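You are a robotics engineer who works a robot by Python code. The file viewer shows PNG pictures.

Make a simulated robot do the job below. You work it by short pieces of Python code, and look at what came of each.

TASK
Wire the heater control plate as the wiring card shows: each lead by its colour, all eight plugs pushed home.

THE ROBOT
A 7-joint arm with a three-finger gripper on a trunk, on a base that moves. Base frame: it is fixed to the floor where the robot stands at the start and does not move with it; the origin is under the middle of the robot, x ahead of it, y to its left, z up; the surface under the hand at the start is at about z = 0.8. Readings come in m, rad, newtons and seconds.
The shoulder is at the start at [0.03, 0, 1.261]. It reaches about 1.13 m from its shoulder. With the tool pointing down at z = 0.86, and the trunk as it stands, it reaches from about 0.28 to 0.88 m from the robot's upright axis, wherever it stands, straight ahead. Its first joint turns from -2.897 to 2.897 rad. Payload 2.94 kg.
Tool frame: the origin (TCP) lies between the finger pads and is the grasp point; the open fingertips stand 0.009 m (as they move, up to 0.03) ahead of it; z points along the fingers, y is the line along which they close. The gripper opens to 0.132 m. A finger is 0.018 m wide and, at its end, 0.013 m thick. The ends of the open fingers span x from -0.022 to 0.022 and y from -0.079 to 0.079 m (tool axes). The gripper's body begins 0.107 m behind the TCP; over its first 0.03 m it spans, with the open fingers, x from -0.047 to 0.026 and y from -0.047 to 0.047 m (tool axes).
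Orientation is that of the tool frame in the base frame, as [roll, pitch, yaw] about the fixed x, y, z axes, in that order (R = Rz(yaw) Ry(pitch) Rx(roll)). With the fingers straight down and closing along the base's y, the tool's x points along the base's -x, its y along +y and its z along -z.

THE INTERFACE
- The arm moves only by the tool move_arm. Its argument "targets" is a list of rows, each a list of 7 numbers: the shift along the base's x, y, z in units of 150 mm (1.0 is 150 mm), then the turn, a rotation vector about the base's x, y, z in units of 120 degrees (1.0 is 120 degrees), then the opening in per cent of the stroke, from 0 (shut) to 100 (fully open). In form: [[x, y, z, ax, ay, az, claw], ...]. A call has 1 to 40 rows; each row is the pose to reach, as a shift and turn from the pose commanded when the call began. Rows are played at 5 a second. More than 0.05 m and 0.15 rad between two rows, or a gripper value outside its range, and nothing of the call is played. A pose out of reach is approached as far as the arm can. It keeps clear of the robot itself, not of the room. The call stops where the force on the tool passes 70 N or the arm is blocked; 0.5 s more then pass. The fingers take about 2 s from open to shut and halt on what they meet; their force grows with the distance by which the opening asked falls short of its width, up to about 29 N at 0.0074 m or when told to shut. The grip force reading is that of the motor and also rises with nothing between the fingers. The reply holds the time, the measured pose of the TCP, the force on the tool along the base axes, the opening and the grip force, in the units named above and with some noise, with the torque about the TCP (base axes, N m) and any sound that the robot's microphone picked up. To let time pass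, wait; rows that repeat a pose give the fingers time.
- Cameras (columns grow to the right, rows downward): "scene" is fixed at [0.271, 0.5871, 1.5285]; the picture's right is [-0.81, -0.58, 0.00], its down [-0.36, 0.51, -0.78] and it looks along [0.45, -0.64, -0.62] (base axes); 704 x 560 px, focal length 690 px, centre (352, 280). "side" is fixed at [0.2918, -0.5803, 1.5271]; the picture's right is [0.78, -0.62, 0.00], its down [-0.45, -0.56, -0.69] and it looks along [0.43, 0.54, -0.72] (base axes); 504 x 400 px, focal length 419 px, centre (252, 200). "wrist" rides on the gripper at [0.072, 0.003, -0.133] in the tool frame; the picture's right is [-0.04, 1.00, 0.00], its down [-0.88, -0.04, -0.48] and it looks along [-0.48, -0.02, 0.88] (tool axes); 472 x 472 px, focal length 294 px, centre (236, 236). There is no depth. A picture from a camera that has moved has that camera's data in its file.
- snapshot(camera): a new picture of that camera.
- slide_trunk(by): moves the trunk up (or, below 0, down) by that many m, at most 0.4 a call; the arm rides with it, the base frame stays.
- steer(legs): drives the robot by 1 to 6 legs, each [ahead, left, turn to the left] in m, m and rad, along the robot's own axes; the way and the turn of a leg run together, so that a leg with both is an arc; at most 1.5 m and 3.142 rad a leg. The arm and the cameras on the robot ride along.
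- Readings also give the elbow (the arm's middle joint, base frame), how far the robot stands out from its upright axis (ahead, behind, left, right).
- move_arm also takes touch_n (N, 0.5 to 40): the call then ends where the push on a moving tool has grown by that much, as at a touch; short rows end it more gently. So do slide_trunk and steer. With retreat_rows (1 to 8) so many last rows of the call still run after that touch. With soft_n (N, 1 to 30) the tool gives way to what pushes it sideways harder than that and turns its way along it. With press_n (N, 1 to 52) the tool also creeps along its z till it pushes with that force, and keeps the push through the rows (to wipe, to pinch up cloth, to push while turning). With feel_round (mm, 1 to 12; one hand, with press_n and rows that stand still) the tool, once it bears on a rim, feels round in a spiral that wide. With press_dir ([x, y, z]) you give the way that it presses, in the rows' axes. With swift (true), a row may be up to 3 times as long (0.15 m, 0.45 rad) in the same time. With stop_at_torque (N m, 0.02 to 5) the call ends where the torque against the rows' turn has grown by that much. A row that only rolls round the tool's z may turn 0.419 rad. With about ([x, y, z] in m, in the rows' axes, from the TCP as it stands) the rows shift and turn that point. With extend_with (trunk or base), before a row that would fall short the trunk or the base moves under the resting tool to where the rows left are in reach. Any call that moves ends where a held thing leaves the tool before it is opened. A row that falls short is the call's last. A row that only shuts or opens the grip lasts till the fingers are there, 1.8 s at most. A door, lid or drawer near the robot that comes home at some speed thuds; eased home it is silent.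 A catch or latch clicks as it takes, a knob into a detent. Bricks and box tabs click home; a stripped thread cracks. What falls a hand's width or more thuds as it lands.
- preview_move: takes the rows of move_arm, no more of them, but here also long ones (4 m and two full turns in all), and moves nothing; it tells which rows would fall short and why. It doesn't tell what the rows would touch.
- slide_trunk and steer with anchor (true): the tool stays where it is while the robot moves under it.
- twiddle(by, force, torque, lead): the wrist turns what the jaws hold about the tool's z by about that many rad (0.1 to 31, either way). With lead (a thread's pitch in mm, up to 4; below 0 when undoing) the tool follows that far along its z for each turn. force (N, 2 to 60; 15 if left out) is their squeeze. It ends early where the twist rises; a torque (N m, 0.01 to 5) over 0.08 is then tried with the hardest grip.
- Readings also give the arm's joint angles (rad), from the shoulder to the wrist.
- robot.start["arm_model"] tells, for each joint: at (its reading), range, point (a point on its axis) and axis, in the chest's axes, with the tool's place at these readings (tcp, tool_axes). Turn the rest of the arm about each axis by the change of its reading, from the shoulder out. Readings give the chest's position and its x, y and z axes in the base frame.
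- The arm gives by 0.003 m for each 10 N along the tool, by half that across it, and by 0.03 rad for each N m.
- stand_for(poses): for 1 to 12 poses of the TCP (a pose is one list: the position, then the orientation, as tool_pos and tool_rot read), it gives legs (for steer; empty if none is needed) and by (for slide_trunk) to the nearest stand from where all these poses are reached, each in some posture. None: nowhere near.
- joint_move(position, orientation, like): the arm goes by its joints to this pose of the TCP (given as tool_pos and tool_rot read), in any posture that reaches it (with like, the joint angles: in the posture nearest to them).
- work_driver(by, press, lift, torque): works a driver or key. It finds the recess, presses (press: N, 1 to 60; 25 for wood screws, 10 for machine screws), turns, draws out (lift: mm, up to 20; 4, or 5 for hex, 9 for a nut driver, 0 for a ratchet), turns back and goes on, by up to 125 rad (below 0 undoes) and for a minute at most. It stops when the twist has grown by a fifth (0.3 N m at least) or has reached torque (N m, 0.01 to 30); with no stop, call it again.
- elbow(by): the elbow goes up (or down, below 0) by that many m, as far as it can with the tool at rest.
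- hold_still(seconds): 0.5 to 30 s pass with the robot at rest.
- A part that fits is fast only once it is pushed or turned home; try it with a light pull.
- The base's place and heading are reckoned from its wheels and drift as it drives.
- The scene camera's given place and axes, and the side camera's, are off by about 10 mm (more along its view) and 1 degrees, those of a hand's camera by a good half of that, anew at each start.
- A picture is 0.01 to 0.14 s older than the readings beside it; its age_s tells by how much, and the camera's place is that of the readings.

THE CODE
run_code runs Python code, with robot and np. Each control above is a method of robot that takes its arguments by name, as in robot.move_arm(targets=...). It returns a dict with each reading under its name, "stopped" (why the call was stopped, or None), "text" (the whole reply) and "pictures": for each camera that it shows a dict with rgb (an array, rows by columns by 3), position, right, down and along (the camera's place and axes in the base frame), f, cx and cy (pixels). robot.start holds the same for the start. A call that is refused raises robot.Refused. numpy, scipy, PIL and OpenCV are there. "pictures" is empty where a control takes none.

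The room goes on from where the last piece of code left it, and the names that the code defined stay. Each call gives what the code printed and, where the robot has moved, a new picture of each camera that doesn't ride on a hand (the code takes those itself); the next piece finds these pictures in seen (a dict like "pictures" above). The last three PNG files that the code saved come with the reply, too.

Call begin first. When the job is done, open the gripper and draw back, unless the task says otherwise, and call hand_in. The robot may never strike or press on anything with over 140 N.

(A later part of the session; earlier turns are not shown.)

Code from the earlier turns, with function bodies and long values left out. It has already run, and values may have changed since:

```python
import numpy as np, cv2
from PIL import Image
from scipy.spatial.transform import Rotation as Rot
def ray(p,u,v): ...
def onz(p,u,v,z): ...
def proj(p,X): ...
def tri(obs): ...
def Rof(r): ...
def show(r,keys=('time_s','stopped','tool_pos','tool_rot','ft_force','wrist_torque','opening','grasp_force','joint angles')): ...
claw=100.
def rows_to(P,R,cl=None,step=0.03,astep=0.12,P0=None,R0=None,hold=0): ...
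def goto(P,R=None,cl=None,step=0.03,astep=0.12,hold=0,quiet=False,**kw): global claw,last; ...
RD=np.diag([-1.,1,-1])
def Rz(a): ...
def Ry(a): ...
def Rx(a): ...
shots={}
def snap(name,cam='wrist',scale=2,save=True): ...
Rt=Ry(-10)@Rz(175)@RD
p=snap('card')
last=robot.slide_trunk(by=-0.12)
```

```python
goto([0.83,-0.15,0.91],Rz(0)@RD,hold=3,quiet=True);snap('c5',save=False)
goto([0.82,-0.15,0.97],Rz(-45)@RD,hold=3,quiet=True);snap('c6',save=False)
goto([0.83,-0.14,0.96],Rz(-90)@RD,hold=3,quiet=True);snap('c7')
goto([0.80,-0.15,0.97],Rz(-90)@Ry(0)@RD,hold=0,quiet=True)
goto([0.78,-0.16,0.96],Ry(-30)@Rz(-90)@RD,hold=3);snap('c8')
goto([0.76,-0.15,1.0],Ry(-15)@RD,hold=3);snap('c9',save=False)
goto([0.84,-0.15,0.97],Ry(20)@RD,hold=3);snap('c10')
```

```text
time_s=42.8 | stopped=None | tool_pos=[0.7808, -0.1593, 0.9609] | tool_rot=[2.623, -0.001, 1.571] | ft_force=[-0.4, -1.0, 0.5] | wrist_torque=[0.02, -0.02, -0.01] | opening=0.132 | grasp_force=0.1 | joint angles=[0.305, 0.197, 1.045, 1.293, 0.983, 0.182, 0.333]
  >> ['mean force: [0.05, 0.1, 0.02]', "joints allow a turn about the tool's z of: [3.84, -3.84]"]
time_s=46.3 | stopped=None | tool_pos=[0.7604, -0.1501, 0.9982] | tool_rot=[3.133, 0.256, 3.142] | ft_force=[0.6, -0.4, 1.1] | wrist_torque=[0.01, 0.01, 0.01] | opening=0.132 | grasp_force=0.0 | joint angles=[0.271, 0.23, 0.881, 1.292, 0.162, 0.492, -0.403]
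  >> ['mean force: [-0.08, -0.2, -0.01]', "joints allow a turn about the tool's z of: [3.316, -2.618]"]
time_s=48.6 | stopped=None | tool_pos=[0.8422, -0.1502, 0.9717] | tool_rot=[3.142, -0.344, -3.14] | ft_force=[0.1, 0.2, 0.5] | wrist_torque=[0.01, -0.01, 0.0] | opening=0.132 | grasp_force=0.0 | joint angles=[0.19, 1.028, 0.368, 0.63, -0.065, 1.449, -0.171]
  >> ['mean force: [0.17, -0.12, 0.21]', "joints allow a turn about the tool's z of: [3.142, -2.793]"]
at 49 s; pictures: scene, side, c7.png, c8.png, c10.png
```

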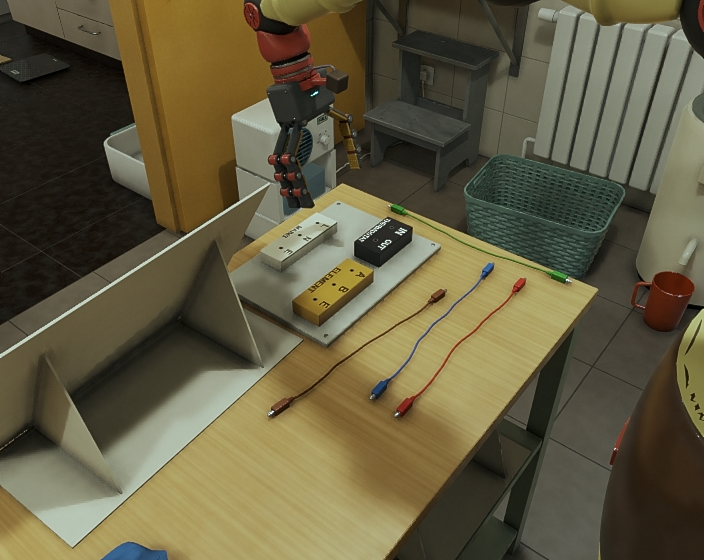

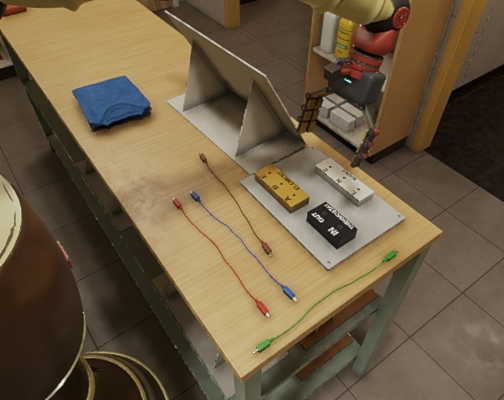

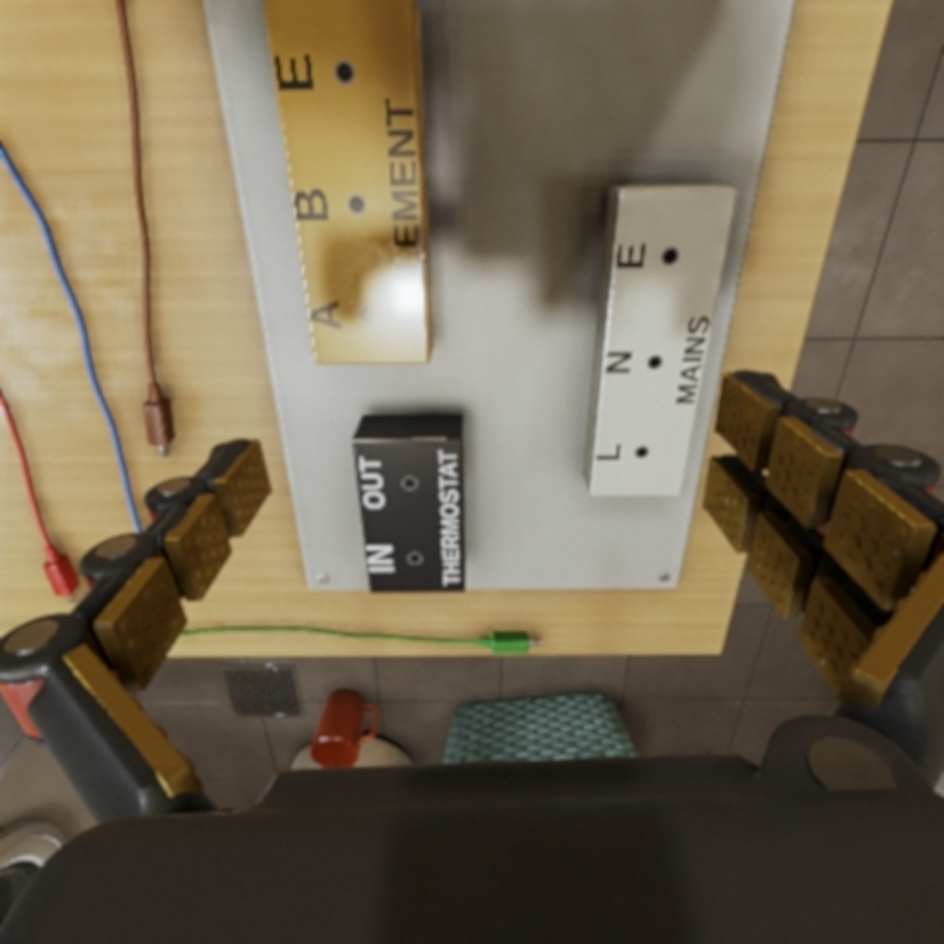

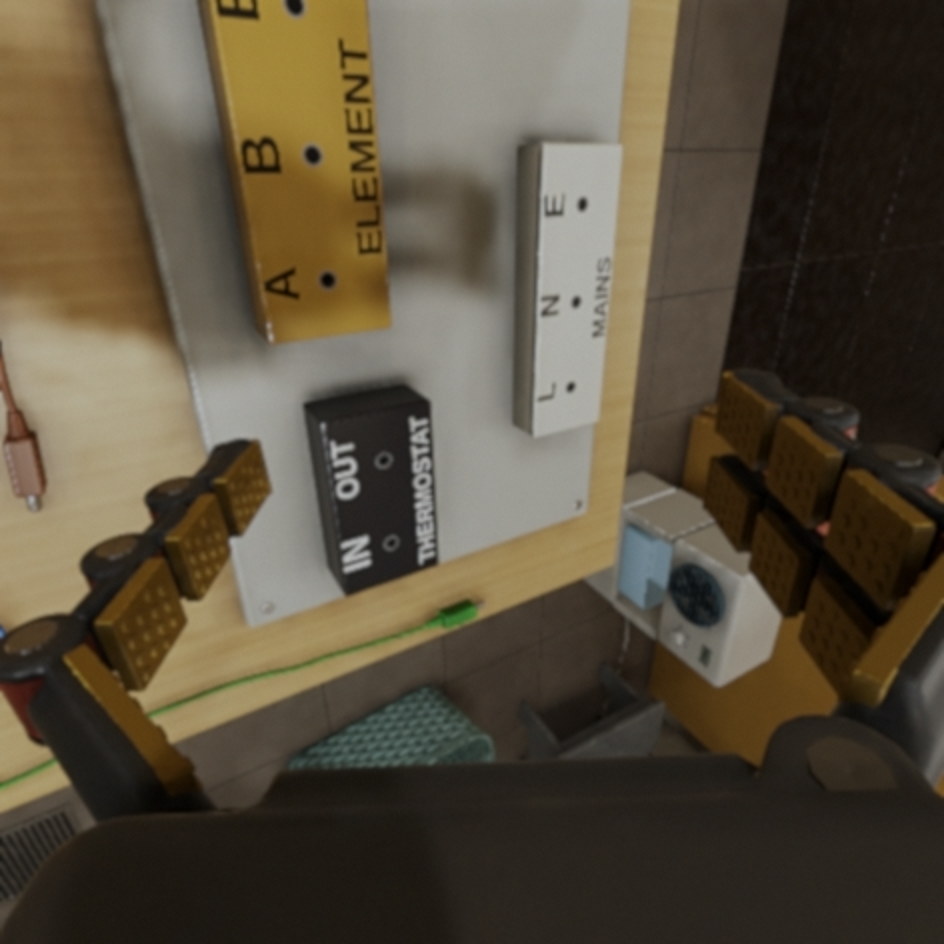

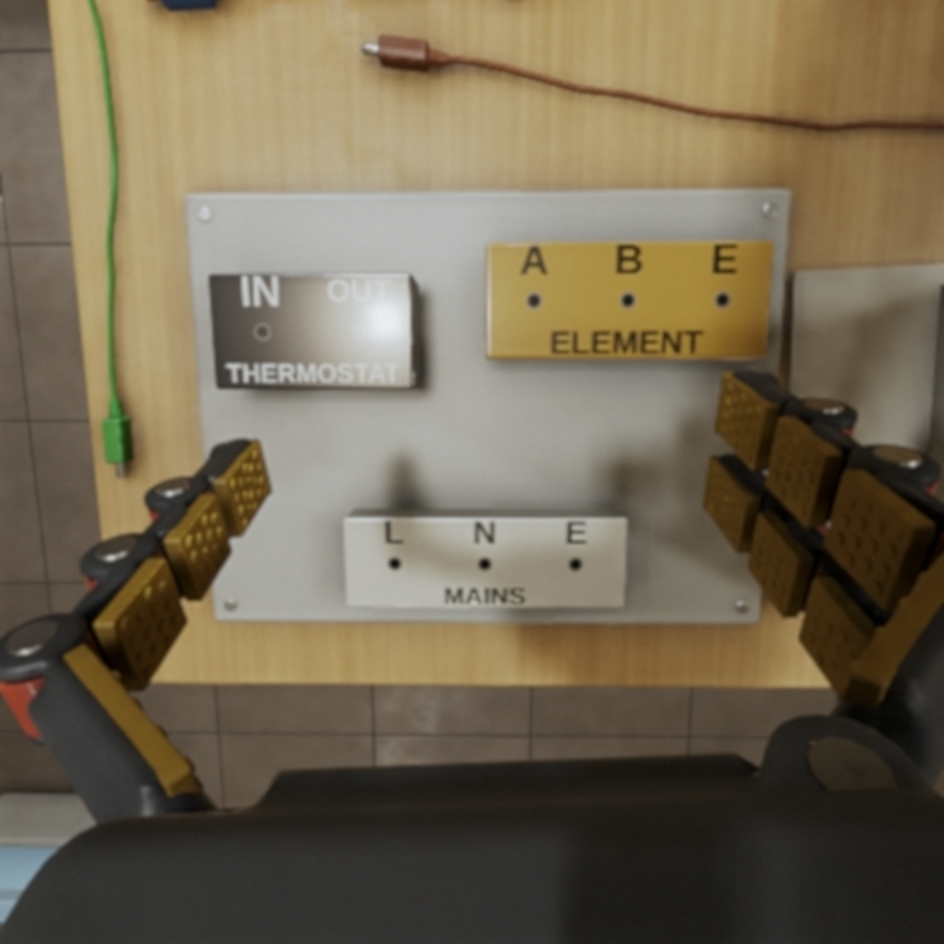

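```python
from scipy.optimize import least_squares
from scipy import ndimage as ndi
names=['L','N','E','IN','OUT','A','B','E2']
man={'c1':[(426,190),(358,270),(298,341),(701,287),(622,357),(517,477),(461,525),(409,570)],
'c2':[(337,315),(347,406),(357,484),(595,173),(585,288),(598,445),(590,516),(584,578)],
'c4':[(397,514),(481,514),(566,513),(245,306),(349,304),(533,266),(635,265),(736,264)],
'c7':[(642,452),(654,362),(670,256),(415,558),(409,483),None,(357,204),(344,72)],
'c8':[(571,387),(576,302),(582,204),(392,543),(384,460),(328,280),(313,155),None],
'c10':[(394,564),(484,564),(575,564),(262,331),None,(534,300),(628,300),(722,299)]}
def symc(rgb,u,v,r=4.0,search=1.5):
    g=rgb.astype(float).mean(2)
    yy,xx=np.mgrid[-r:r+.01:0.5,-r:r+.01:0.5]; m=xx**2+yy**2<=r*r; xx=xx[m];yy=yy[m]
    def f(c):
        a=ndi.map_coordinates(g,[c[1]-.5+yy,c[0]-.5+xx],order=1);b=ndi.map_coordinates(g,[c[1]-.5-yy,c[0]-.5-xx],order=1)
        return ((a-b)**2).mean()/(a.var()+1)
    best=min(((f((u+a,v+b)),u+a,v+b) for a in np.arange(-search,search+.01,.5) for b in np.arange(-search,search+.01,.5)))
    _,u,v=best
    best=min(((f((u+a,v+b)),u+a,v+b) for a in np.arange(-.5,.51,.1) for b in np.arange(-.5,.51,.1)))
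    return best
obs=[]
for s,l in man.items():
    for i,q in enumerate(l):
        if q:
            e,u,v=symc(shots[s]['rgb'],q[0]/2,q[1]/2); obs.append((s,i,u,v))
# nominal camera in tool frame
def camR(p): return np.array([p['right'],p['down'],p['along']]).T
for s in ['c1','c4','c8']:
    p=shots[s];print(p['tR'].T@(p['position']-p['tp']),Rot.from_matrix(p['tR'].T@camR(p)).as_rotvec())
def corr(p,x):
    Rc=camR(p);R2=Rc@Rot.from_rotvec(x[3:6]).as_matrix()
    q=dict(p);q['position']=np.array(p['position'])+Rc@x[:3];q['right'],q['down'],q['along']=R2.T;q['f']=p['f']*(1+x[6]);return q
X0=np.array([tri([(shots[s],u,v) for s,j,u,v in obs if j==i])[0] for i in range(8)])
def fit(obs,usef=False):
    def res(x):
        X=x[7:].reshape(-1,3);cs={s:corr(shots[s],x[:7]) for s in set(o[0] for o in obs)}
        return np.concatenate([proj(cs[s],X[i])-[u,v] for s,i,u,v in obs]+[[x[6]*(10 if usef else 1e4)]])
    o=least_squares(res,np.r_[np.zeros(7),X0.ravel()],loss='soft_l1',f_scale=0.7)
    return o
o=fit(obs);print(o.x[:7],np.std(o.fun));print(o.x[7:].reshape(-1,3))
for s in ['c3','c5','c6','c9']:
    c=corr(shots[s],o.x[:7])
    for i in range(8):
        u,v=proj(c,o.x[7:].reshape(-1,3)[i])
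        if 8<u<464 and 8<v<370:
            e,u2,v2=symc(c['rgb'],u,v)
            if e<0.3: obs.append((s,i,u2,v2))
for uf in (False,True):
    o=fit(obs,uf);print(o.x[:7],np.std(o.fun));print(o.x[7:].reshape(-1,3))
o=fit(obs)
rr=o.fun[:-1].reshape(-1,2)
for s in sorted(set(q[0] for q in obs)):
    m=[k for k,q in enumerate(obs) if q[0]==s];print(s,len(m),rr[m].mean(0),rr[m].std(0))
```

```text
[ 0.0717  0.0019 -0.1339] [-0.3821 -0.3961  1.5769]
[ 0.0719  0.0038 -0.1329] [-0.3824 -0.4019  1.5793]
[ 0.0716  0.0026 -0.1323] [-0.3829 -0.3984  1.5801]
[-0.0031 -0.0005 -0.0136 -0.0058 -0.0059  0.0195  0.    ] 0.47110783395209327
[[ 0.9083 -0.202   0.8383]
 [ 0.9108 -0.1549  0.8386]
 [ 0.9133 -0.1079  0.8389]
 [ 0.7874 -0.2549  0.8462]
 [ 0.7902 -0.208   0.8463]
 [ 0.78   -0.1236  0.8403]
 [ 0.7825 -0.0789  0.8415]
 [ 0.7853 -0.0347  0.8426]]
[-0.005   0.0002 -0.0164 -0.0042  0.0008  0.0161  0.    ] 0.4363813430227925
[[ 0.9095 -0.2019  0.8377]
 [ 0.9118 -0.1544  0.838 ]
 [ 0.914  -0.1068  0.8382]
 [ 0.7875 -0.2562  0.8459]
 [ 0.7899 -0.2088  0.8458]
 [ 0.7793 -0.1236  0.8398]
 [ 0.7814 -0.0783  0.8406]
 [ 0.7837 -0.0331  0.8413]]
[-0.005   0.0002 -0.0165 -0.0041  0.0009  0.0162  0.0012] 0.4362286319376914
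[[ 0.9094 -0.2019  0.8377]
 [ 0.9117 -0.1544  0.838 ]
 [ 0.914  -0.1068  0.8383]
 [ 0.7875 -0.2562  0.8459]
 [ 0.7899 -0.2088  0.8458]
 [ 0.7793 -0.1236  0.8398]
 [ 0.7815 -0.0783  0.8406]
 [ 0.7837 -0.0332  0.8413]]
c1 8 [-0.624   0.3688] [0.3423 0.1842]
c10 7 [-0.5479  0.5787] [0.126 0.176]
c2 8 [ 0.4066 -0.1496] [0.1198 0.1253]
c3 7 [ 0.2086 -0.0271] [0.1691 0.1245]
c4 8 [ 0.0396 -0.506 ] [0.1644 0.0831]
c5 6 [-0.5806 -0.0127] [0.3142 0.1391]
c6 8 [0.3622 0.0243] [0.1976 0.2369]
c7 7 [-0.0059 -0.673 ] [0.2188 0.1133]
c8 7 [0.419  0.6422] [0.1032 0.2691]
c9 8 [-0.0424 -0.0972] [0.2078 0.1688]
at 49 s; pictures: none, as the robot has not moved
```

```python
ps=[robot.snapshot(camera='wrist') for i in range(12)]
P=np.array([q['pictures']['wrist']['position'] for q in ps]);print(P.std(0),P.mean(0))
A=np.array([q['pictures']['wrist']['along'] for q in ps]);print(A.std(0))
print(ps[0]['text'],ps[0]['taken'])
I=np.array([q['pictures']['wrist']['rgb'] for q in ps]).astype(float);print(I.std(0).mean())
goto([0.70,-0.05,1.05],RD,quiet=True)
goto([0.50,0.27,1.16],RD,cl=12,hold=8)
a=snap('g1','scene');b=snap('g2')
```

```text
[0. 0. 0.] [ 0.8175 -0.1468  1.1206]
[0. 0. 0.]
taken 
4.543058717500679
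time_s=56.3 | stopped=None | tool_pos=[0.502, 0.2703, 1.1585] | tool_rot=[-3.139, 0.005, -3.139] | ft_force=[-0.6, 0.1, -0.5] | wrist_torque=[0.03, -0.03, 0.0] | opening=0.0158 | grasp_force=0.1 | joint angles=[-0.623, -0.222, 0.749, 1.688, -0.003, 0.92, 0.627]
  >> ['mean force: [-0.11, 0.05, 0.0]', "joints allow a turn about the tool's z of: [2.269, -3.491]"]
at 56 s; pictures: scene, side, g1.png, g2.png
```

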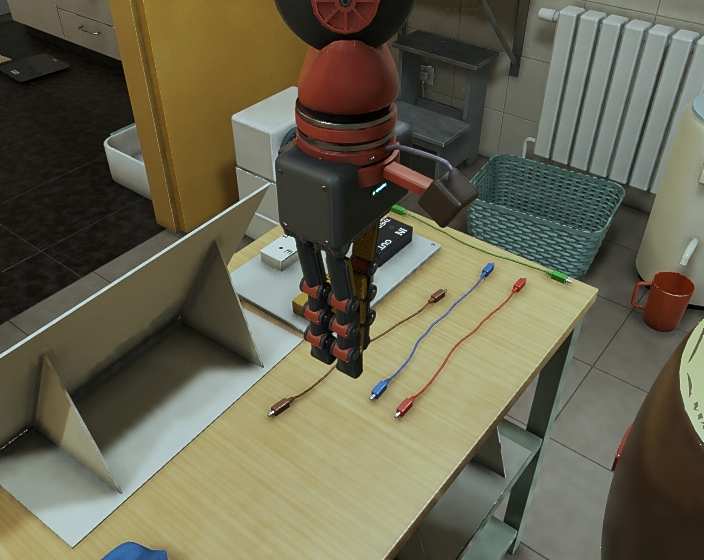

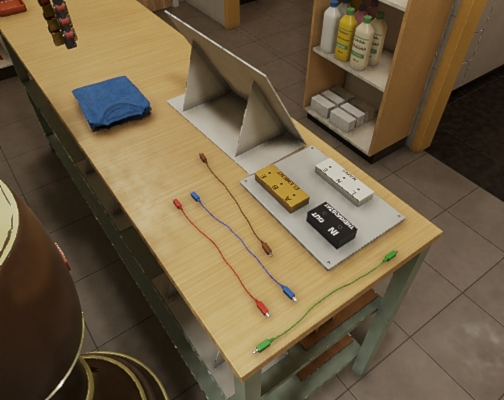

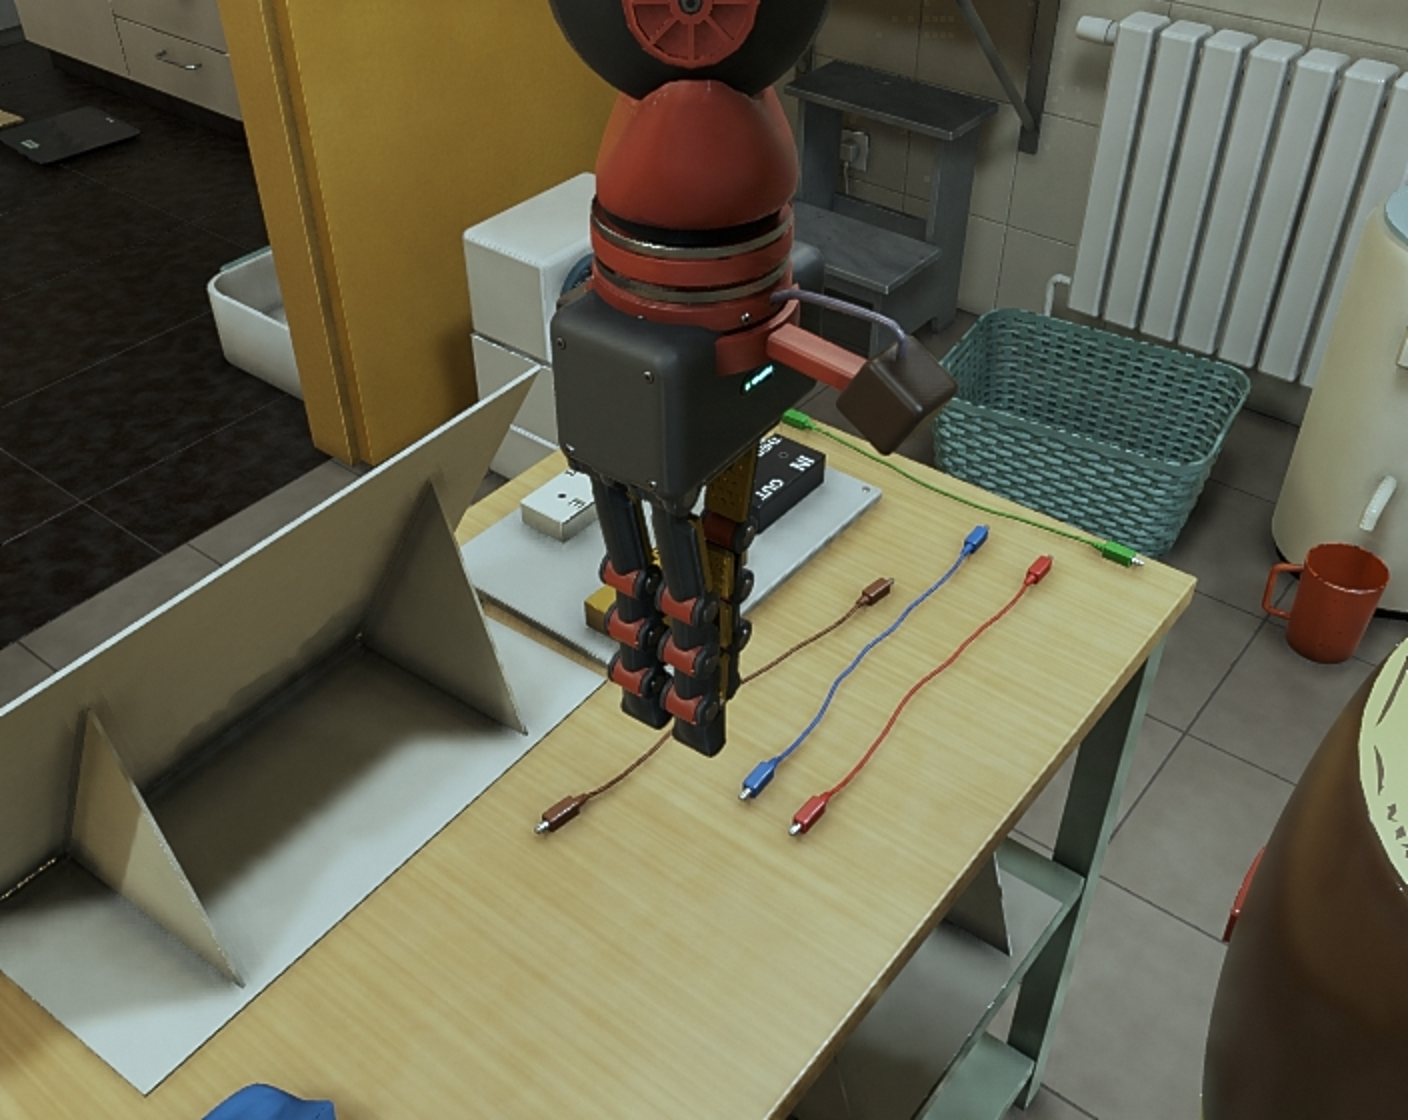

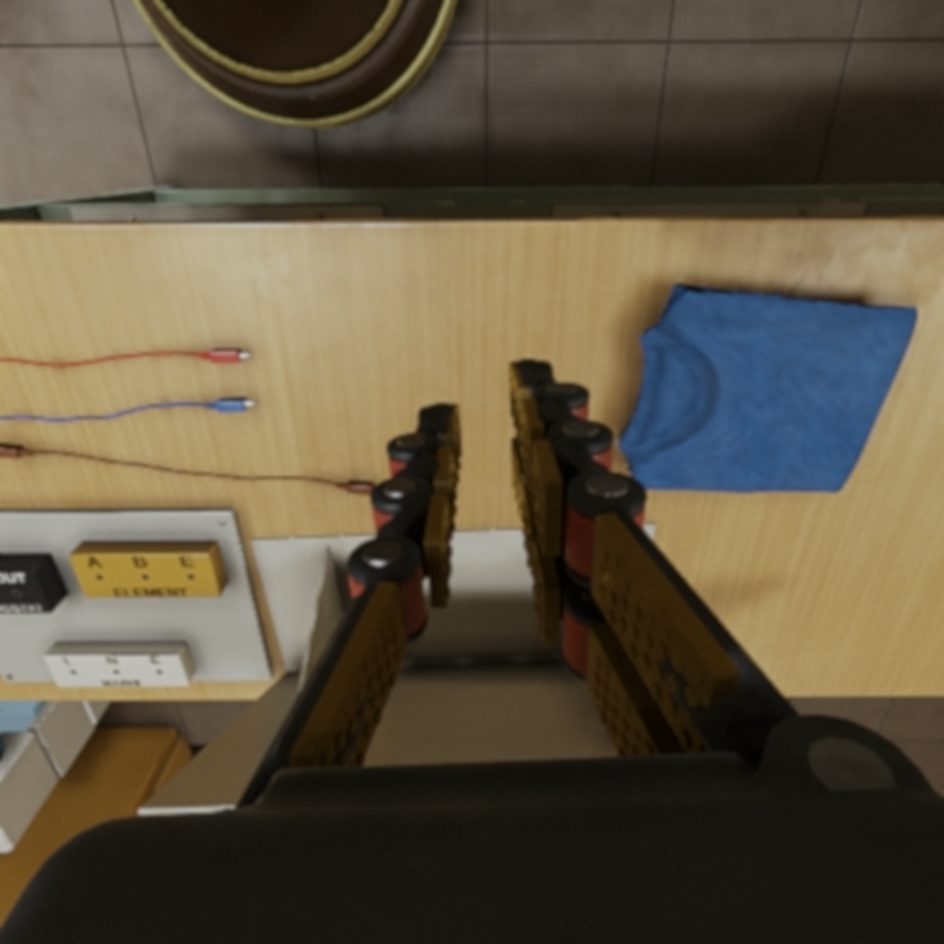

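```python
P=[];A=[];T=[];TR=[]
for i in range(8):
    last=robot.hold_still(seconds=0.5);q=robot.snapshot(camera='wrist')['pictures']['wrist']
    P.append(q['position']);A.append(q['along']);T.append(last['tool_pos']);TR.append(Rot.from_matrix(Rof(last)@RD.T).as_rotvec())
print(np.std(P,0),np.std(A,0),np.std(T,0),np.std(TR,0));print(np.array(P));print(np.array(T))
def snap(name,cam='wrist',scale=2,save=True,n=4):
    ps=[robot.snapshot(camera=cam)['pictures'][cam] for i in range(n)]
    p=ps[0];p['rgb']=np.mean([q['rgb'] for q in ps],0).round().astype(np.uint8)
    p['tp']=np.array(last['tool_pos']);p['tR']=Rof(last);p['cam']=cam;p['op']=last['opening']
    shots[name]=p
    if save:
        im=Image.fromarray(p['rgb']);im.resize((im.width*scale,im.height*scale),Image.BICUBIC).save(name+'.png')
    return p
goto([0.58,0.05,0.95],Rz(-90)@RD,cl=60,quiet=True)
goto([0.58,0.02,0.86],Rz(-90)@RD,hold=3);snap('p1')
goto([0.60,0.04,0.86],RD,hold=3);snap('p2')
goto([0.58,0.05,0.86],Rz(90)@RD,hold=3);snap('p3')
```

```text
[0. 0. 0.] [0.0001 0.     0.    ] [0. 0. 0.] [0.     0.0003 0.    ]
[[0.4284 0.2734 1.293 ]
 [0.4284 0.2734 1.293 ]
 [0.4284 0.2734 1.293 ]
 [0.4284 0.2734 1.293 ]
 [0.4284 0.2734 1.293 ]
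 [0.4284 0.2734 1.293 ]
 [0.4284 0.2734 1.293 ]
 [0.4284 0.2734 1.293 ]]
[[0.5018 0.2704 1.1587]
 [0.5019 0.2704 1.1587]
 [0.5019 0.2704 1.1587]
 [0.5019 0.2704 1.1586]
 [0.5019 0.2704 1.1587]
 [0.5019 0.2704 1.1587]
 [0.5019 0.2704 1.1586]
 [0.5019 0.2704 1.1587]]
time_s=65.0 | stopped=None | tool_pos=[0.5796, 0.0218, 0.861] | tool_rot=[3.136, 0.0, 1.567] | ft_force=[0.2, 1.0, 0.0] | wrist_torque=[0.03, 0.05, 0.04] | opening=0.0791 | grasp_force=0.1 | joint angles=[-0.042, 0.18, 1.045, 1.567, 0.0, 0.34, 1.618]
  >> ['mean force: [0.1, 0.06, -0.4]', "joints allow a turn about the tool's z of: [1.396, -4.538]"]
time_s=68.5 | stopped=None | tool_pos=[0.6, 0.0388, 0.8596] | tool_rot=[-3.141, -0.004, 3.141] | ft_force=[0.2, 0.4, 0.3] | wrist_torque=[0.02, 0.03, -0.02] | opening=0.0791 | grasp_force=0.1 | joint angles=[-0.075, 0.236, 1.005, 1.522, 0.003, 0.377, 0.075]
  >> ['mean force: [0.06, 0.05, 0.28]', "joints allow a turn about the tool's z of: [2.793, -2.967]"]
time_s=72.0 | stopped=None | tool_pos=[0.5785, 0.0501, 0.859] | tool_rot=[3.141, 0.003, -1.567] | ft_force=[-0.9, -0.4, 0.2] | wrist_torque=[0.01, -0.02, -0.02] | opening=0.0791 | grasp_force=0.1 | joint angles=[-0.101, 0.192, 1.016, 1.58, 0.014, 0.349, -1.484]
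  >> ['mean force: [-0.09, 0.0, -0.19]', "joints allow a turn about the tool's z of: [4.363, -1.396]"]
at 72 s; pictures: scene, side, p1.png, p2.png, p3.png
```

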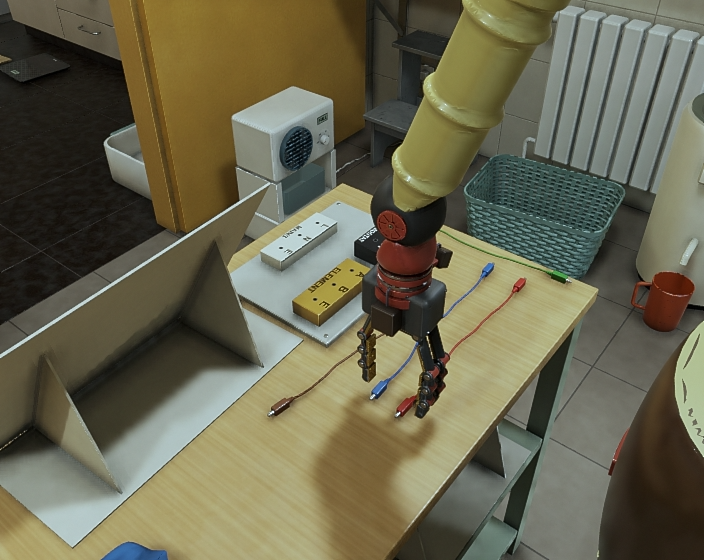

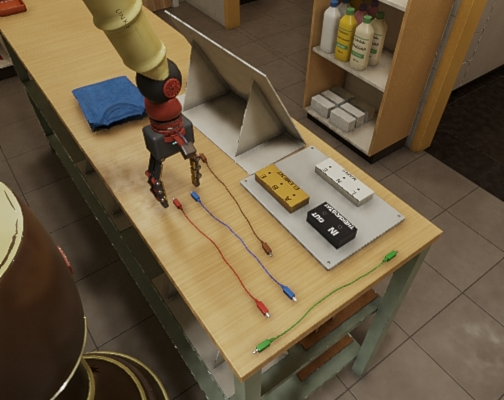

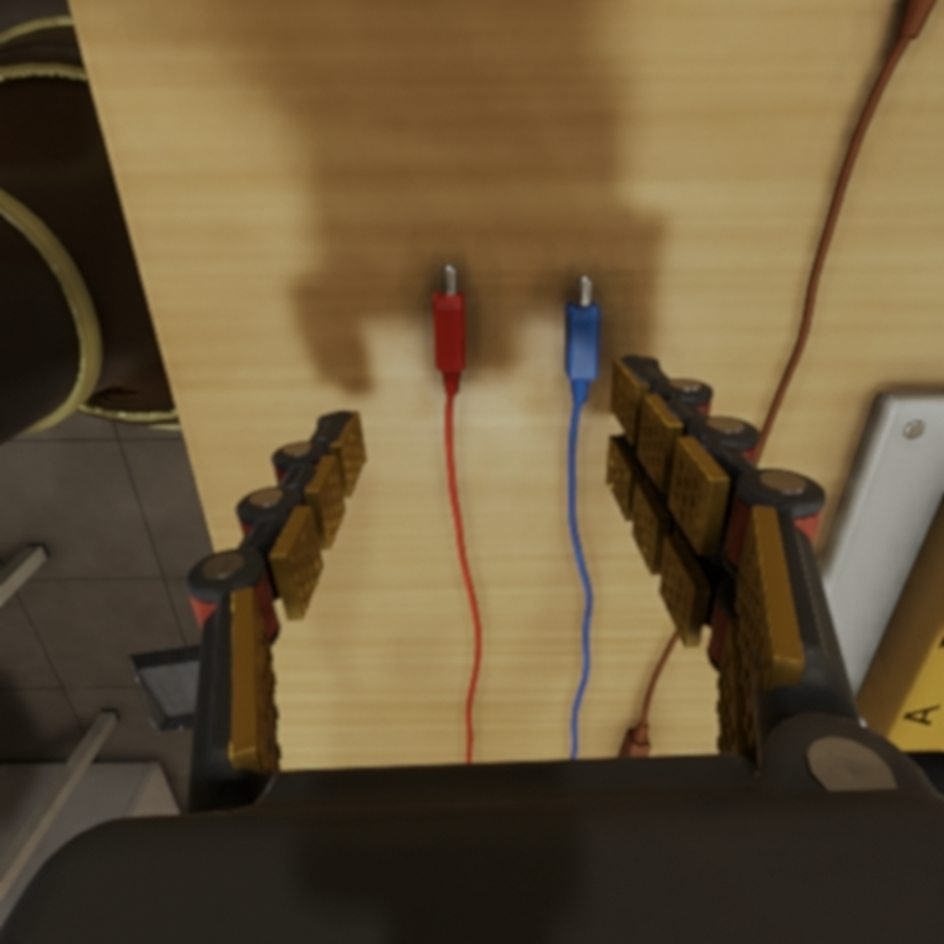

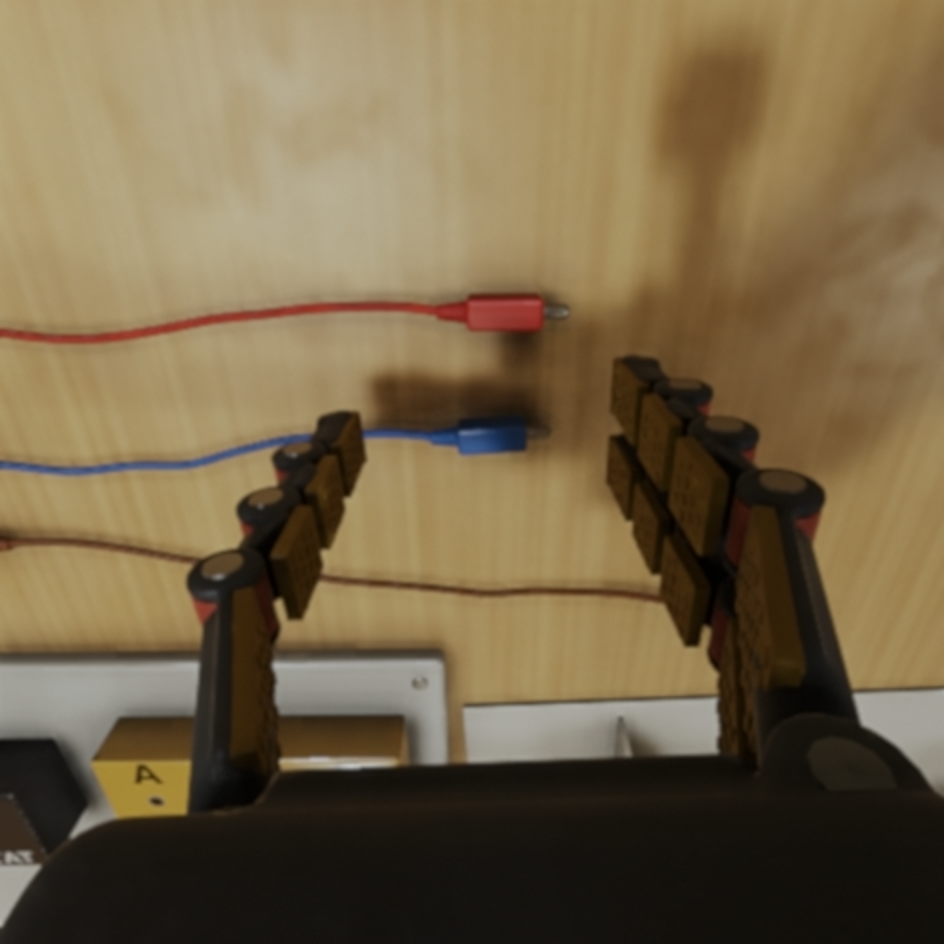

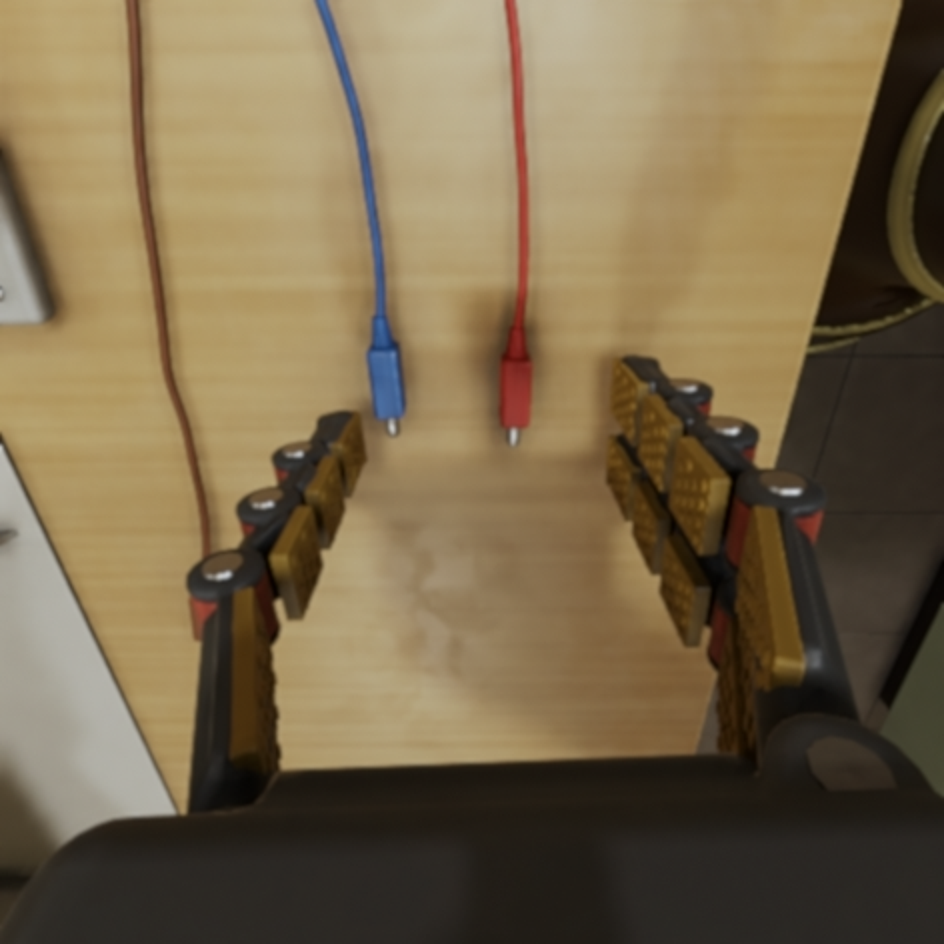

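```python
rel=[];relR=[]
for s,p in shots.items():
    if p['cam']=='wrist':
        rel.append(p['tR'].T@(p['position']-p['tp']));relR.append(p['tR'].T@camR(p))
rel=np.array(rel);Rm=Rot.from_matrix(np.array(relR)).mean()
print(rel.mean(0),rel.std(0),np.std([(Rm.inv()*Rot.from_matrix(r)).as_rotvec() for r in relR],0))
cam_t=rel.mean(0);cam_R=Rm.as_matrix()
def fromtool(p):
    q=dict(p);q['position']=p['tp']+p['tR']@cam_t;q['right'],q['down'],q['along']=(p['tR']@cam_R).T;return q
def fit2(src,k1=False,pn=None):
    ss=sorted(set(o[0] for o in obs))
    base={s:src(shots[s]) for s in ss}
    def res(x):
        X=x[8:32].reshape(-1,3);cs={}
        for k,s in enumerate(ss):
            xx=x[:7].copy()
            if pn: xx[:6]+=x[32+6*k:38+6*k]
            cs[s]=corr(base[s],xx)
        r=[]
        for s,i,u,v in obs:
            q=(proj(cs[s],X[i])-236)/294.4;q=q*(1+x[7]*(q@q));r.append(q*294.4+236-[u,v])
        r=list(np.concatenate(r)/0.12)+[x[6]*(10 if k1 else 1e5),x[7]*(1 if k1 else 1e5)]
        if pn: r+=list((x[32:].reshape(-1,6)/np.array([pn[0]]*3+[pn[1]]*3)).ravel())
        return np.array(r)
    o=least_squares(res,np.r_[np.zeros(8),X0.ravel(),np.zeros(6*len(ss) if pn else 0)],loss='soft_l1',f_scale=2)
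    print(o.x[:8],'px rms',np.std(o.fun[:2*len(obs)])*0.12, 'pose',o.x[32:].reshape(-1,6).std(0) if pn else '')
    return o
o1=fit2(lambda p:p);o2=fit2(fromtool)
o3=fit2(lambda p:p,False,(0.0005,0.002));print(o3.x[8:32].reshape(-1,3))
o4=fit2(lambda p:p,True,(0.0005,0.002));print(o4.x[8:32].reshape(-1,3))
def crop(name,box,k=8):
    im=Image.fromarray(shots[name]['rgb']).crop(box);return im.resize((im.width*k,im.height*k),Image.BICUBIC)
a=crop('p1',(205,120,315,220),6);b=crop('p2',(195,135,305,235),6);c=crop('p3',(170,140,280,240),6)
W=Image.new('RGB',(1980,600));[W.paste(i,(660*k,0)) for k,i in enumerate((a,b,c))];W.save('crops.png')
```

```text
[ 0.072   0.0027 -0.1332] [0.0007 0.0008 0.0008] [0.0014 0.0015 0.0015]
[-0.0049  0.0002 -0.0163 -0.0038  0.0004  0.0172  0.      0.    ] px rms 0.4455228989832502 pose 
[-0.0045 -0.0019 -0.0103 -0.0063 -0.0026  0.0182  0.     -0.    ] px rms 0.5159177494019065 pose 
[-0.0039  0.0015 -0.019  -0.0014 -0.0017  0.0076  0.     -0.    ] px rms 0.0653158465490872 pose [0.0003 0.0002 0.0004 0.0007 0.001  0.0007]
[[ 0.9105 -0.2018  0.838 ]
 [ 0.9127 -0.1538  0.838 ]
 [ 0.9147 -0.1058  0.8379]
 [ 0.7879 -0.2575  0.8462]
 [ 0.79   -0.2096  0.8459]
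 [ 0.7787 -0.1238  0.8395]
 [ 0.7807 -0.0779  0.8399]
 [ 0.7827 -0.0318  0.8397]]
[-0.0039  0.0015 -0.0192 -0.0016 -0.0018  0.0079  0.0016 -0.0013] px rms 0.06393134549444768 pose [0.0003 0.0002 0.0004 0.0006 0.0011 0.0008]
[[ 0.9104 -0.2017  0.8382]
 [ 0.9125 -0.1538  0.8383]
 [ 0.9146 -0.1059  0.8382]
 [ 0.7879 -0.2574  0.8463]
 [ 0.7901 -0.2095  0.8461]
 [ 0.7788 -0.1239  0.8397]
 [ 0.7808 -0.0779  0.84  ]
 [ 0.7828 -0.0319  0.8398]]
at 72 s; pictures: crops.png
```

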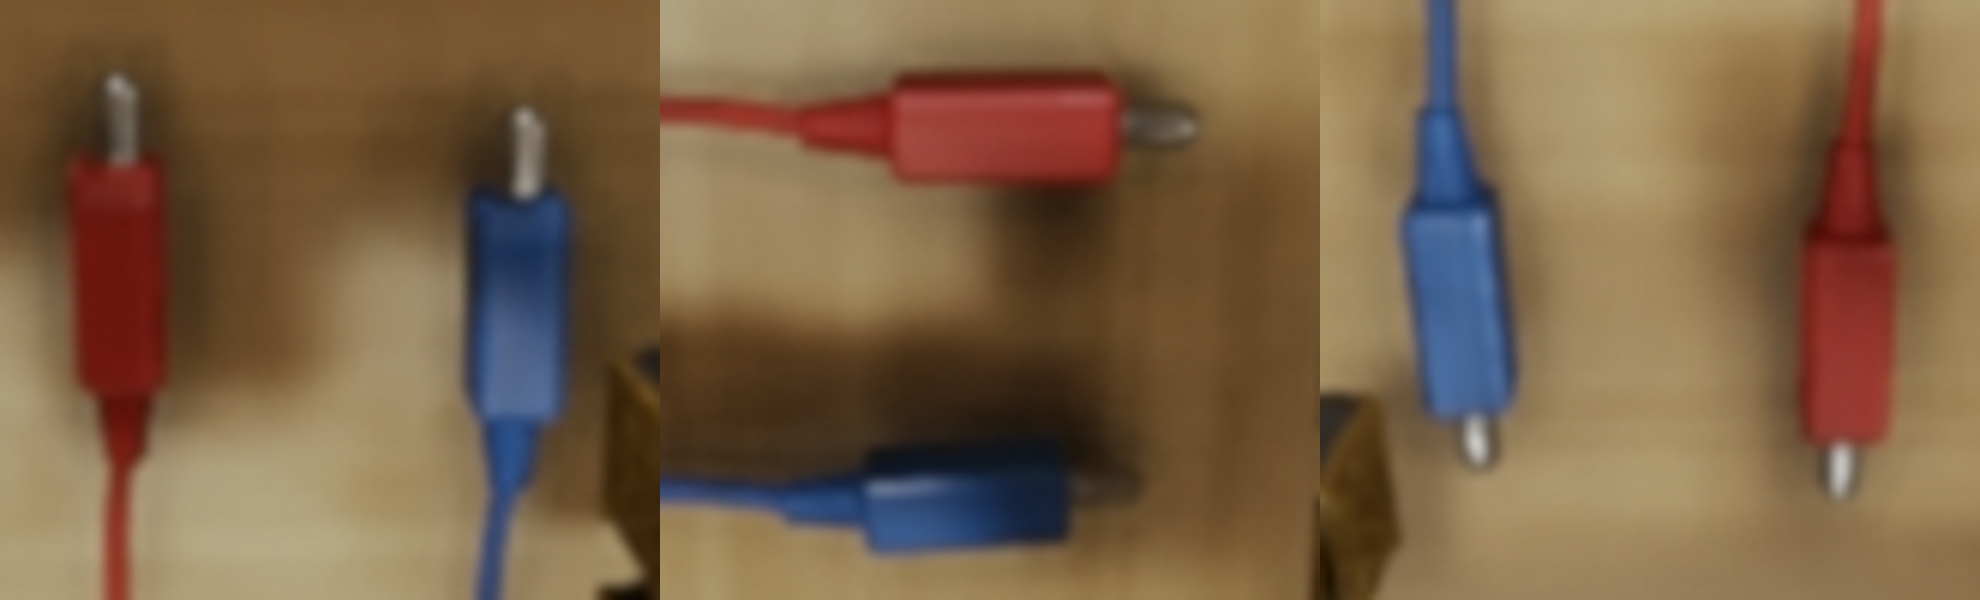

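```python
CAL=o3.x[:7].copy();SOCK={n:x for n,x in zip(names,o3.x[8:32].reshape(-1,3))}
C=lambda s:corr(shots[s],CAL)
print('tip',tri([(C('p1'),225,132),(C('p2'),285,155.8),(C('p3'),256.3,223.3)]))
print('front top',tri([(C('p1'),224.5,154.2),(C('p2'),271.7,157.9),(C('p3'),257.5,213.3)]))
print('rear top',tri([(C('p1'),225.3,185.5),(C('p2'),233.7,157.9),(C('p3'),258.3,180.5)]))
print('relief',tri([(C('p1'),225,197.5),(C('p2'),218.3,155.8),(C('p3'),259.2,164.2)]))
print(onz(C('p1'),205+72/6,154.2,0.81),onz(C('p1'),205+165/6,154.2,0.81))
# commanded-pose tracking
cmdP=np.array([0.5785,0.0501,0.859]);cmdR=Rz(90)@RD
def camtool(p):
    Rt=camR(p)@cam_R.T;return np.array(p['position'])-Rt@cam_t,Rt
def resync():
    global cmdP,cmdR
    q=robot.snapshot(camera='wrist')['pictures']['wrist'];P,R=camtool(q)
    cmdP=0.7*P+0.3*np.array(last['tool_pos']);cmdR=Rot.from_matrix([R,Rof(last)]).mean().as_matrix()
def goto(P=None,R=None,cl=None,step=0.03,astep=0.12,hold=0,quiet=False,**kw):
    global last,claw,cmdP,cmdR
    P=cmdP if P is None else np.array(P,float);R=cmdR if R is None else R
    rows=rows_to(P,R,cl,step,astep,P0=cmdP,R0=cmdR,hold=hold)
    assert len(rows)<=40,len(rows)
    last=robot.move_arm(targets=rows,**kw)
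    if cl is not None: claw=cl
    cmdP,cmdR=P.copy(),R.copy()
    off=np.linalg.norm(np.array(last['tool_pos'])-P)
    if last['stopped'] or off>0.006: resync();print('RESYNC off',round(off,4))
    if not quiet or last['stopped'] or off>0.006: show(last)
    return last
resync();print(cmdP)
goto([0.58,0.17,0.88],Rz(90)@RD,quiet=True)
goto([0.58,0.17,0.845],Rz(90)@RD,cl=8,hold=6)
goto([0.58,0.17,0.815],step=0.002,touch_n=3)
q=snap('t1');print(camtool(q)[0])
```

```text
tip (array([0.5692, 0.0709, 0.8071]), [array([-1.2, -0.8]), array([-1.2,  0.6]), array([-0.5,  0.3])])
front top (array([0.5683, 0.0593, 0.8157]), [array([-1.2, -2.3]), array([-3.5,  1.2]), array([0.1, 1.2])])
rear top (array([0.5674, 0.0357, 0.8117]), [array([-0.5, -0.7]), array([-1.3,  0.3]), array([-0.3,  0.5])])
relief (array([0.5664, 0.0253, 0.8079]), [array([-0.5, -0.7]), array([-1.2,  0.3]), array([-0.2,  0.5])])
[0.5637 0.0568 0.81  ] [0.5741 0.0562 0.81  ]
[0.5788 0.0504 0.859 ]
time_s=75.1 | stopped=None | tool_pos=[0.5815, 0.17, 0.8439] | tool_rot=[3.141, -0.002, -1.568] | ft_force=[0.4, -0.3, 0.9] | wrist_torque=[0.02, 0.02, -0.03] | opening=0.0099 | grasp_force=0.1 | joint angles=[-0.353, 0.281, 0.986, 1.499, -0.003, 0.372, -1.213]
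  >> ['mean force: [0.02, -0.02, -0.41]', "joints allow a turn about the tool's z of: [4.189, -1.745]"]
RESYNC off 0.0122
time_s=77.8 | stopped=stopped in row 11: the force on the tool changed by as much as was asked; the commanded pose now lies on the row's line, as far along as the tool got | tool_pos=[0.5816, 0.1693, 0.8271] | tool_rot=[3.141, -0.002, -1.568] | ft_force=[-1.1, -0.2, 0.6] | wrist_torque=[0.01, -0.01, 0.03] | opening=0.0099 | grasp_force=0.1 | joint angles=[-0.354, 0.316, 0.995, 1.477, -0.003, 0.349, -1.211]
  >> ["joints allow a turn about the tool's z of: [4.189, -1.745]", "stopped in row 11: the force on the tool changed by as much as was asked; the commanded pose now lies on the row's line, as far along as the tool got"]
[0.5813 0.1697 0.8288]
at 78 s; pictures: scene, side, t1.png
```

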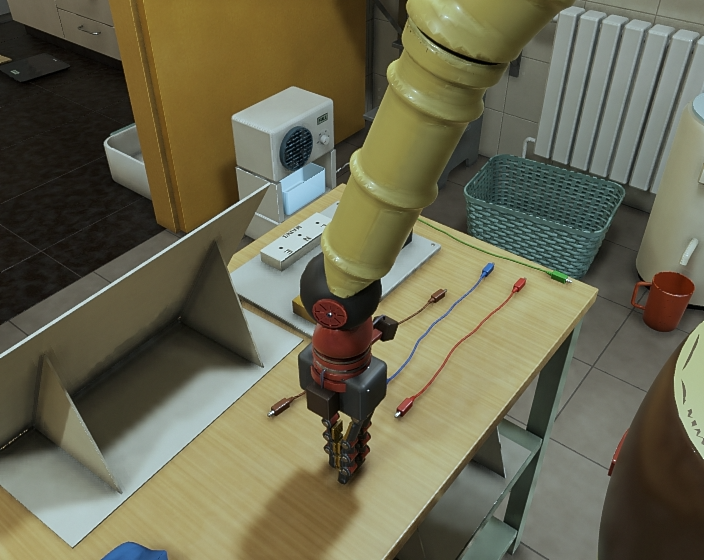

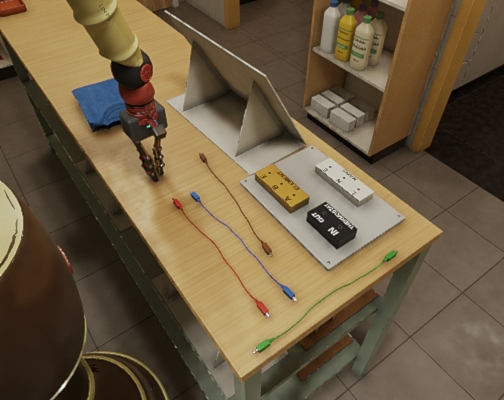

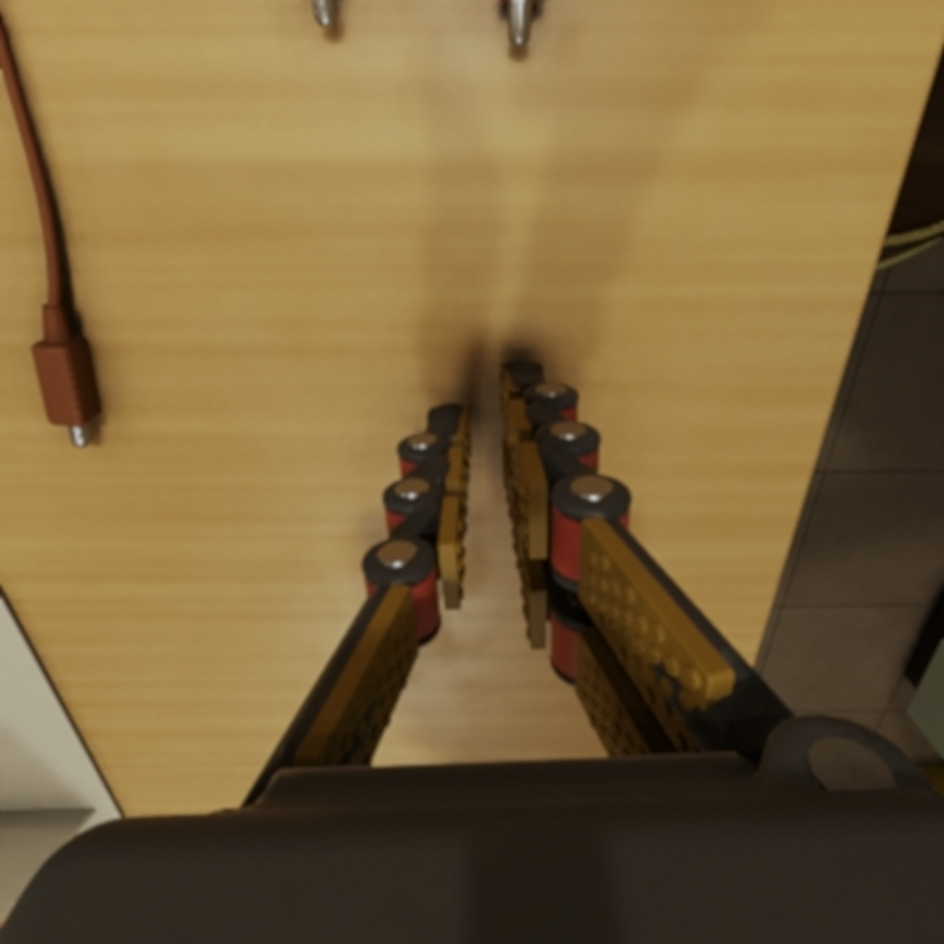

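```python
goto([0.58,0.17,0.87],quiet=True)
def toolcam(cal):
    p={'position':cam_t,'right':cam_R[:,0],'down':cam_R[:,1],'along':cam_R[:,2],'f':294.4,'cx':236,'cy':236}
    return corr(p,cal)
TC=toolcam(CAL);print(TC)
def overlay(name,pts,box,k=6,out=None,lines=()):
    im=np.array(Image.fromarray(shots[name]['rgb']).crop(box).resize(((box[2]-box[0])*k,(box[3]-box[1])*k),Image.BICUBIC))
    f=lambda q:(int(round((q[0]-box[0])*k)),int(round((q[1]-box[1])*k)))
    for q in pts: cv2.drawMarker(im,f(q),(0,255,255),cv2.MARKER_CROSS,9,1)
    for a,b in lines: cv2.line(im,f(a),f(b),(0,255,255),1,cv2.LINE_AA)
    if out: Image.fromarray(im).save(out)
    return im
def fpts(op,zt): return [proj(TC,[x,-op/2,zt]) for x in (-.009,.009)]+[proj(TC,[x,op/2,zt]) for x in (-.022,-.004,.004,.022)]
overlay('t1',fpts(0.0099,0.028),(190,160,310,280),8,'o1.png')
overlay('c4',fpts(0.132,0.009),(90,170,400,300),5,'o2.png')
overlay('p3',fpts(0.0791,0.027),(140,160,350,280),6,'o3.png')
```

```text
{'position': array([ 0.0799, -0.0008, -0.1507]), 'right': array([-0.0506,  0.9987, -0.0021]), 'down': array([-0.8775, -0.0455, -0.4774]), 'along': array([-0.4769, -0.0224,  0.8787]), 'f': np.float64(294.4000141163434), 'cx': 236, 'cy': 236}
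at 79 s; pictures: scene, side, o1.png, o2.png, o3.png
```

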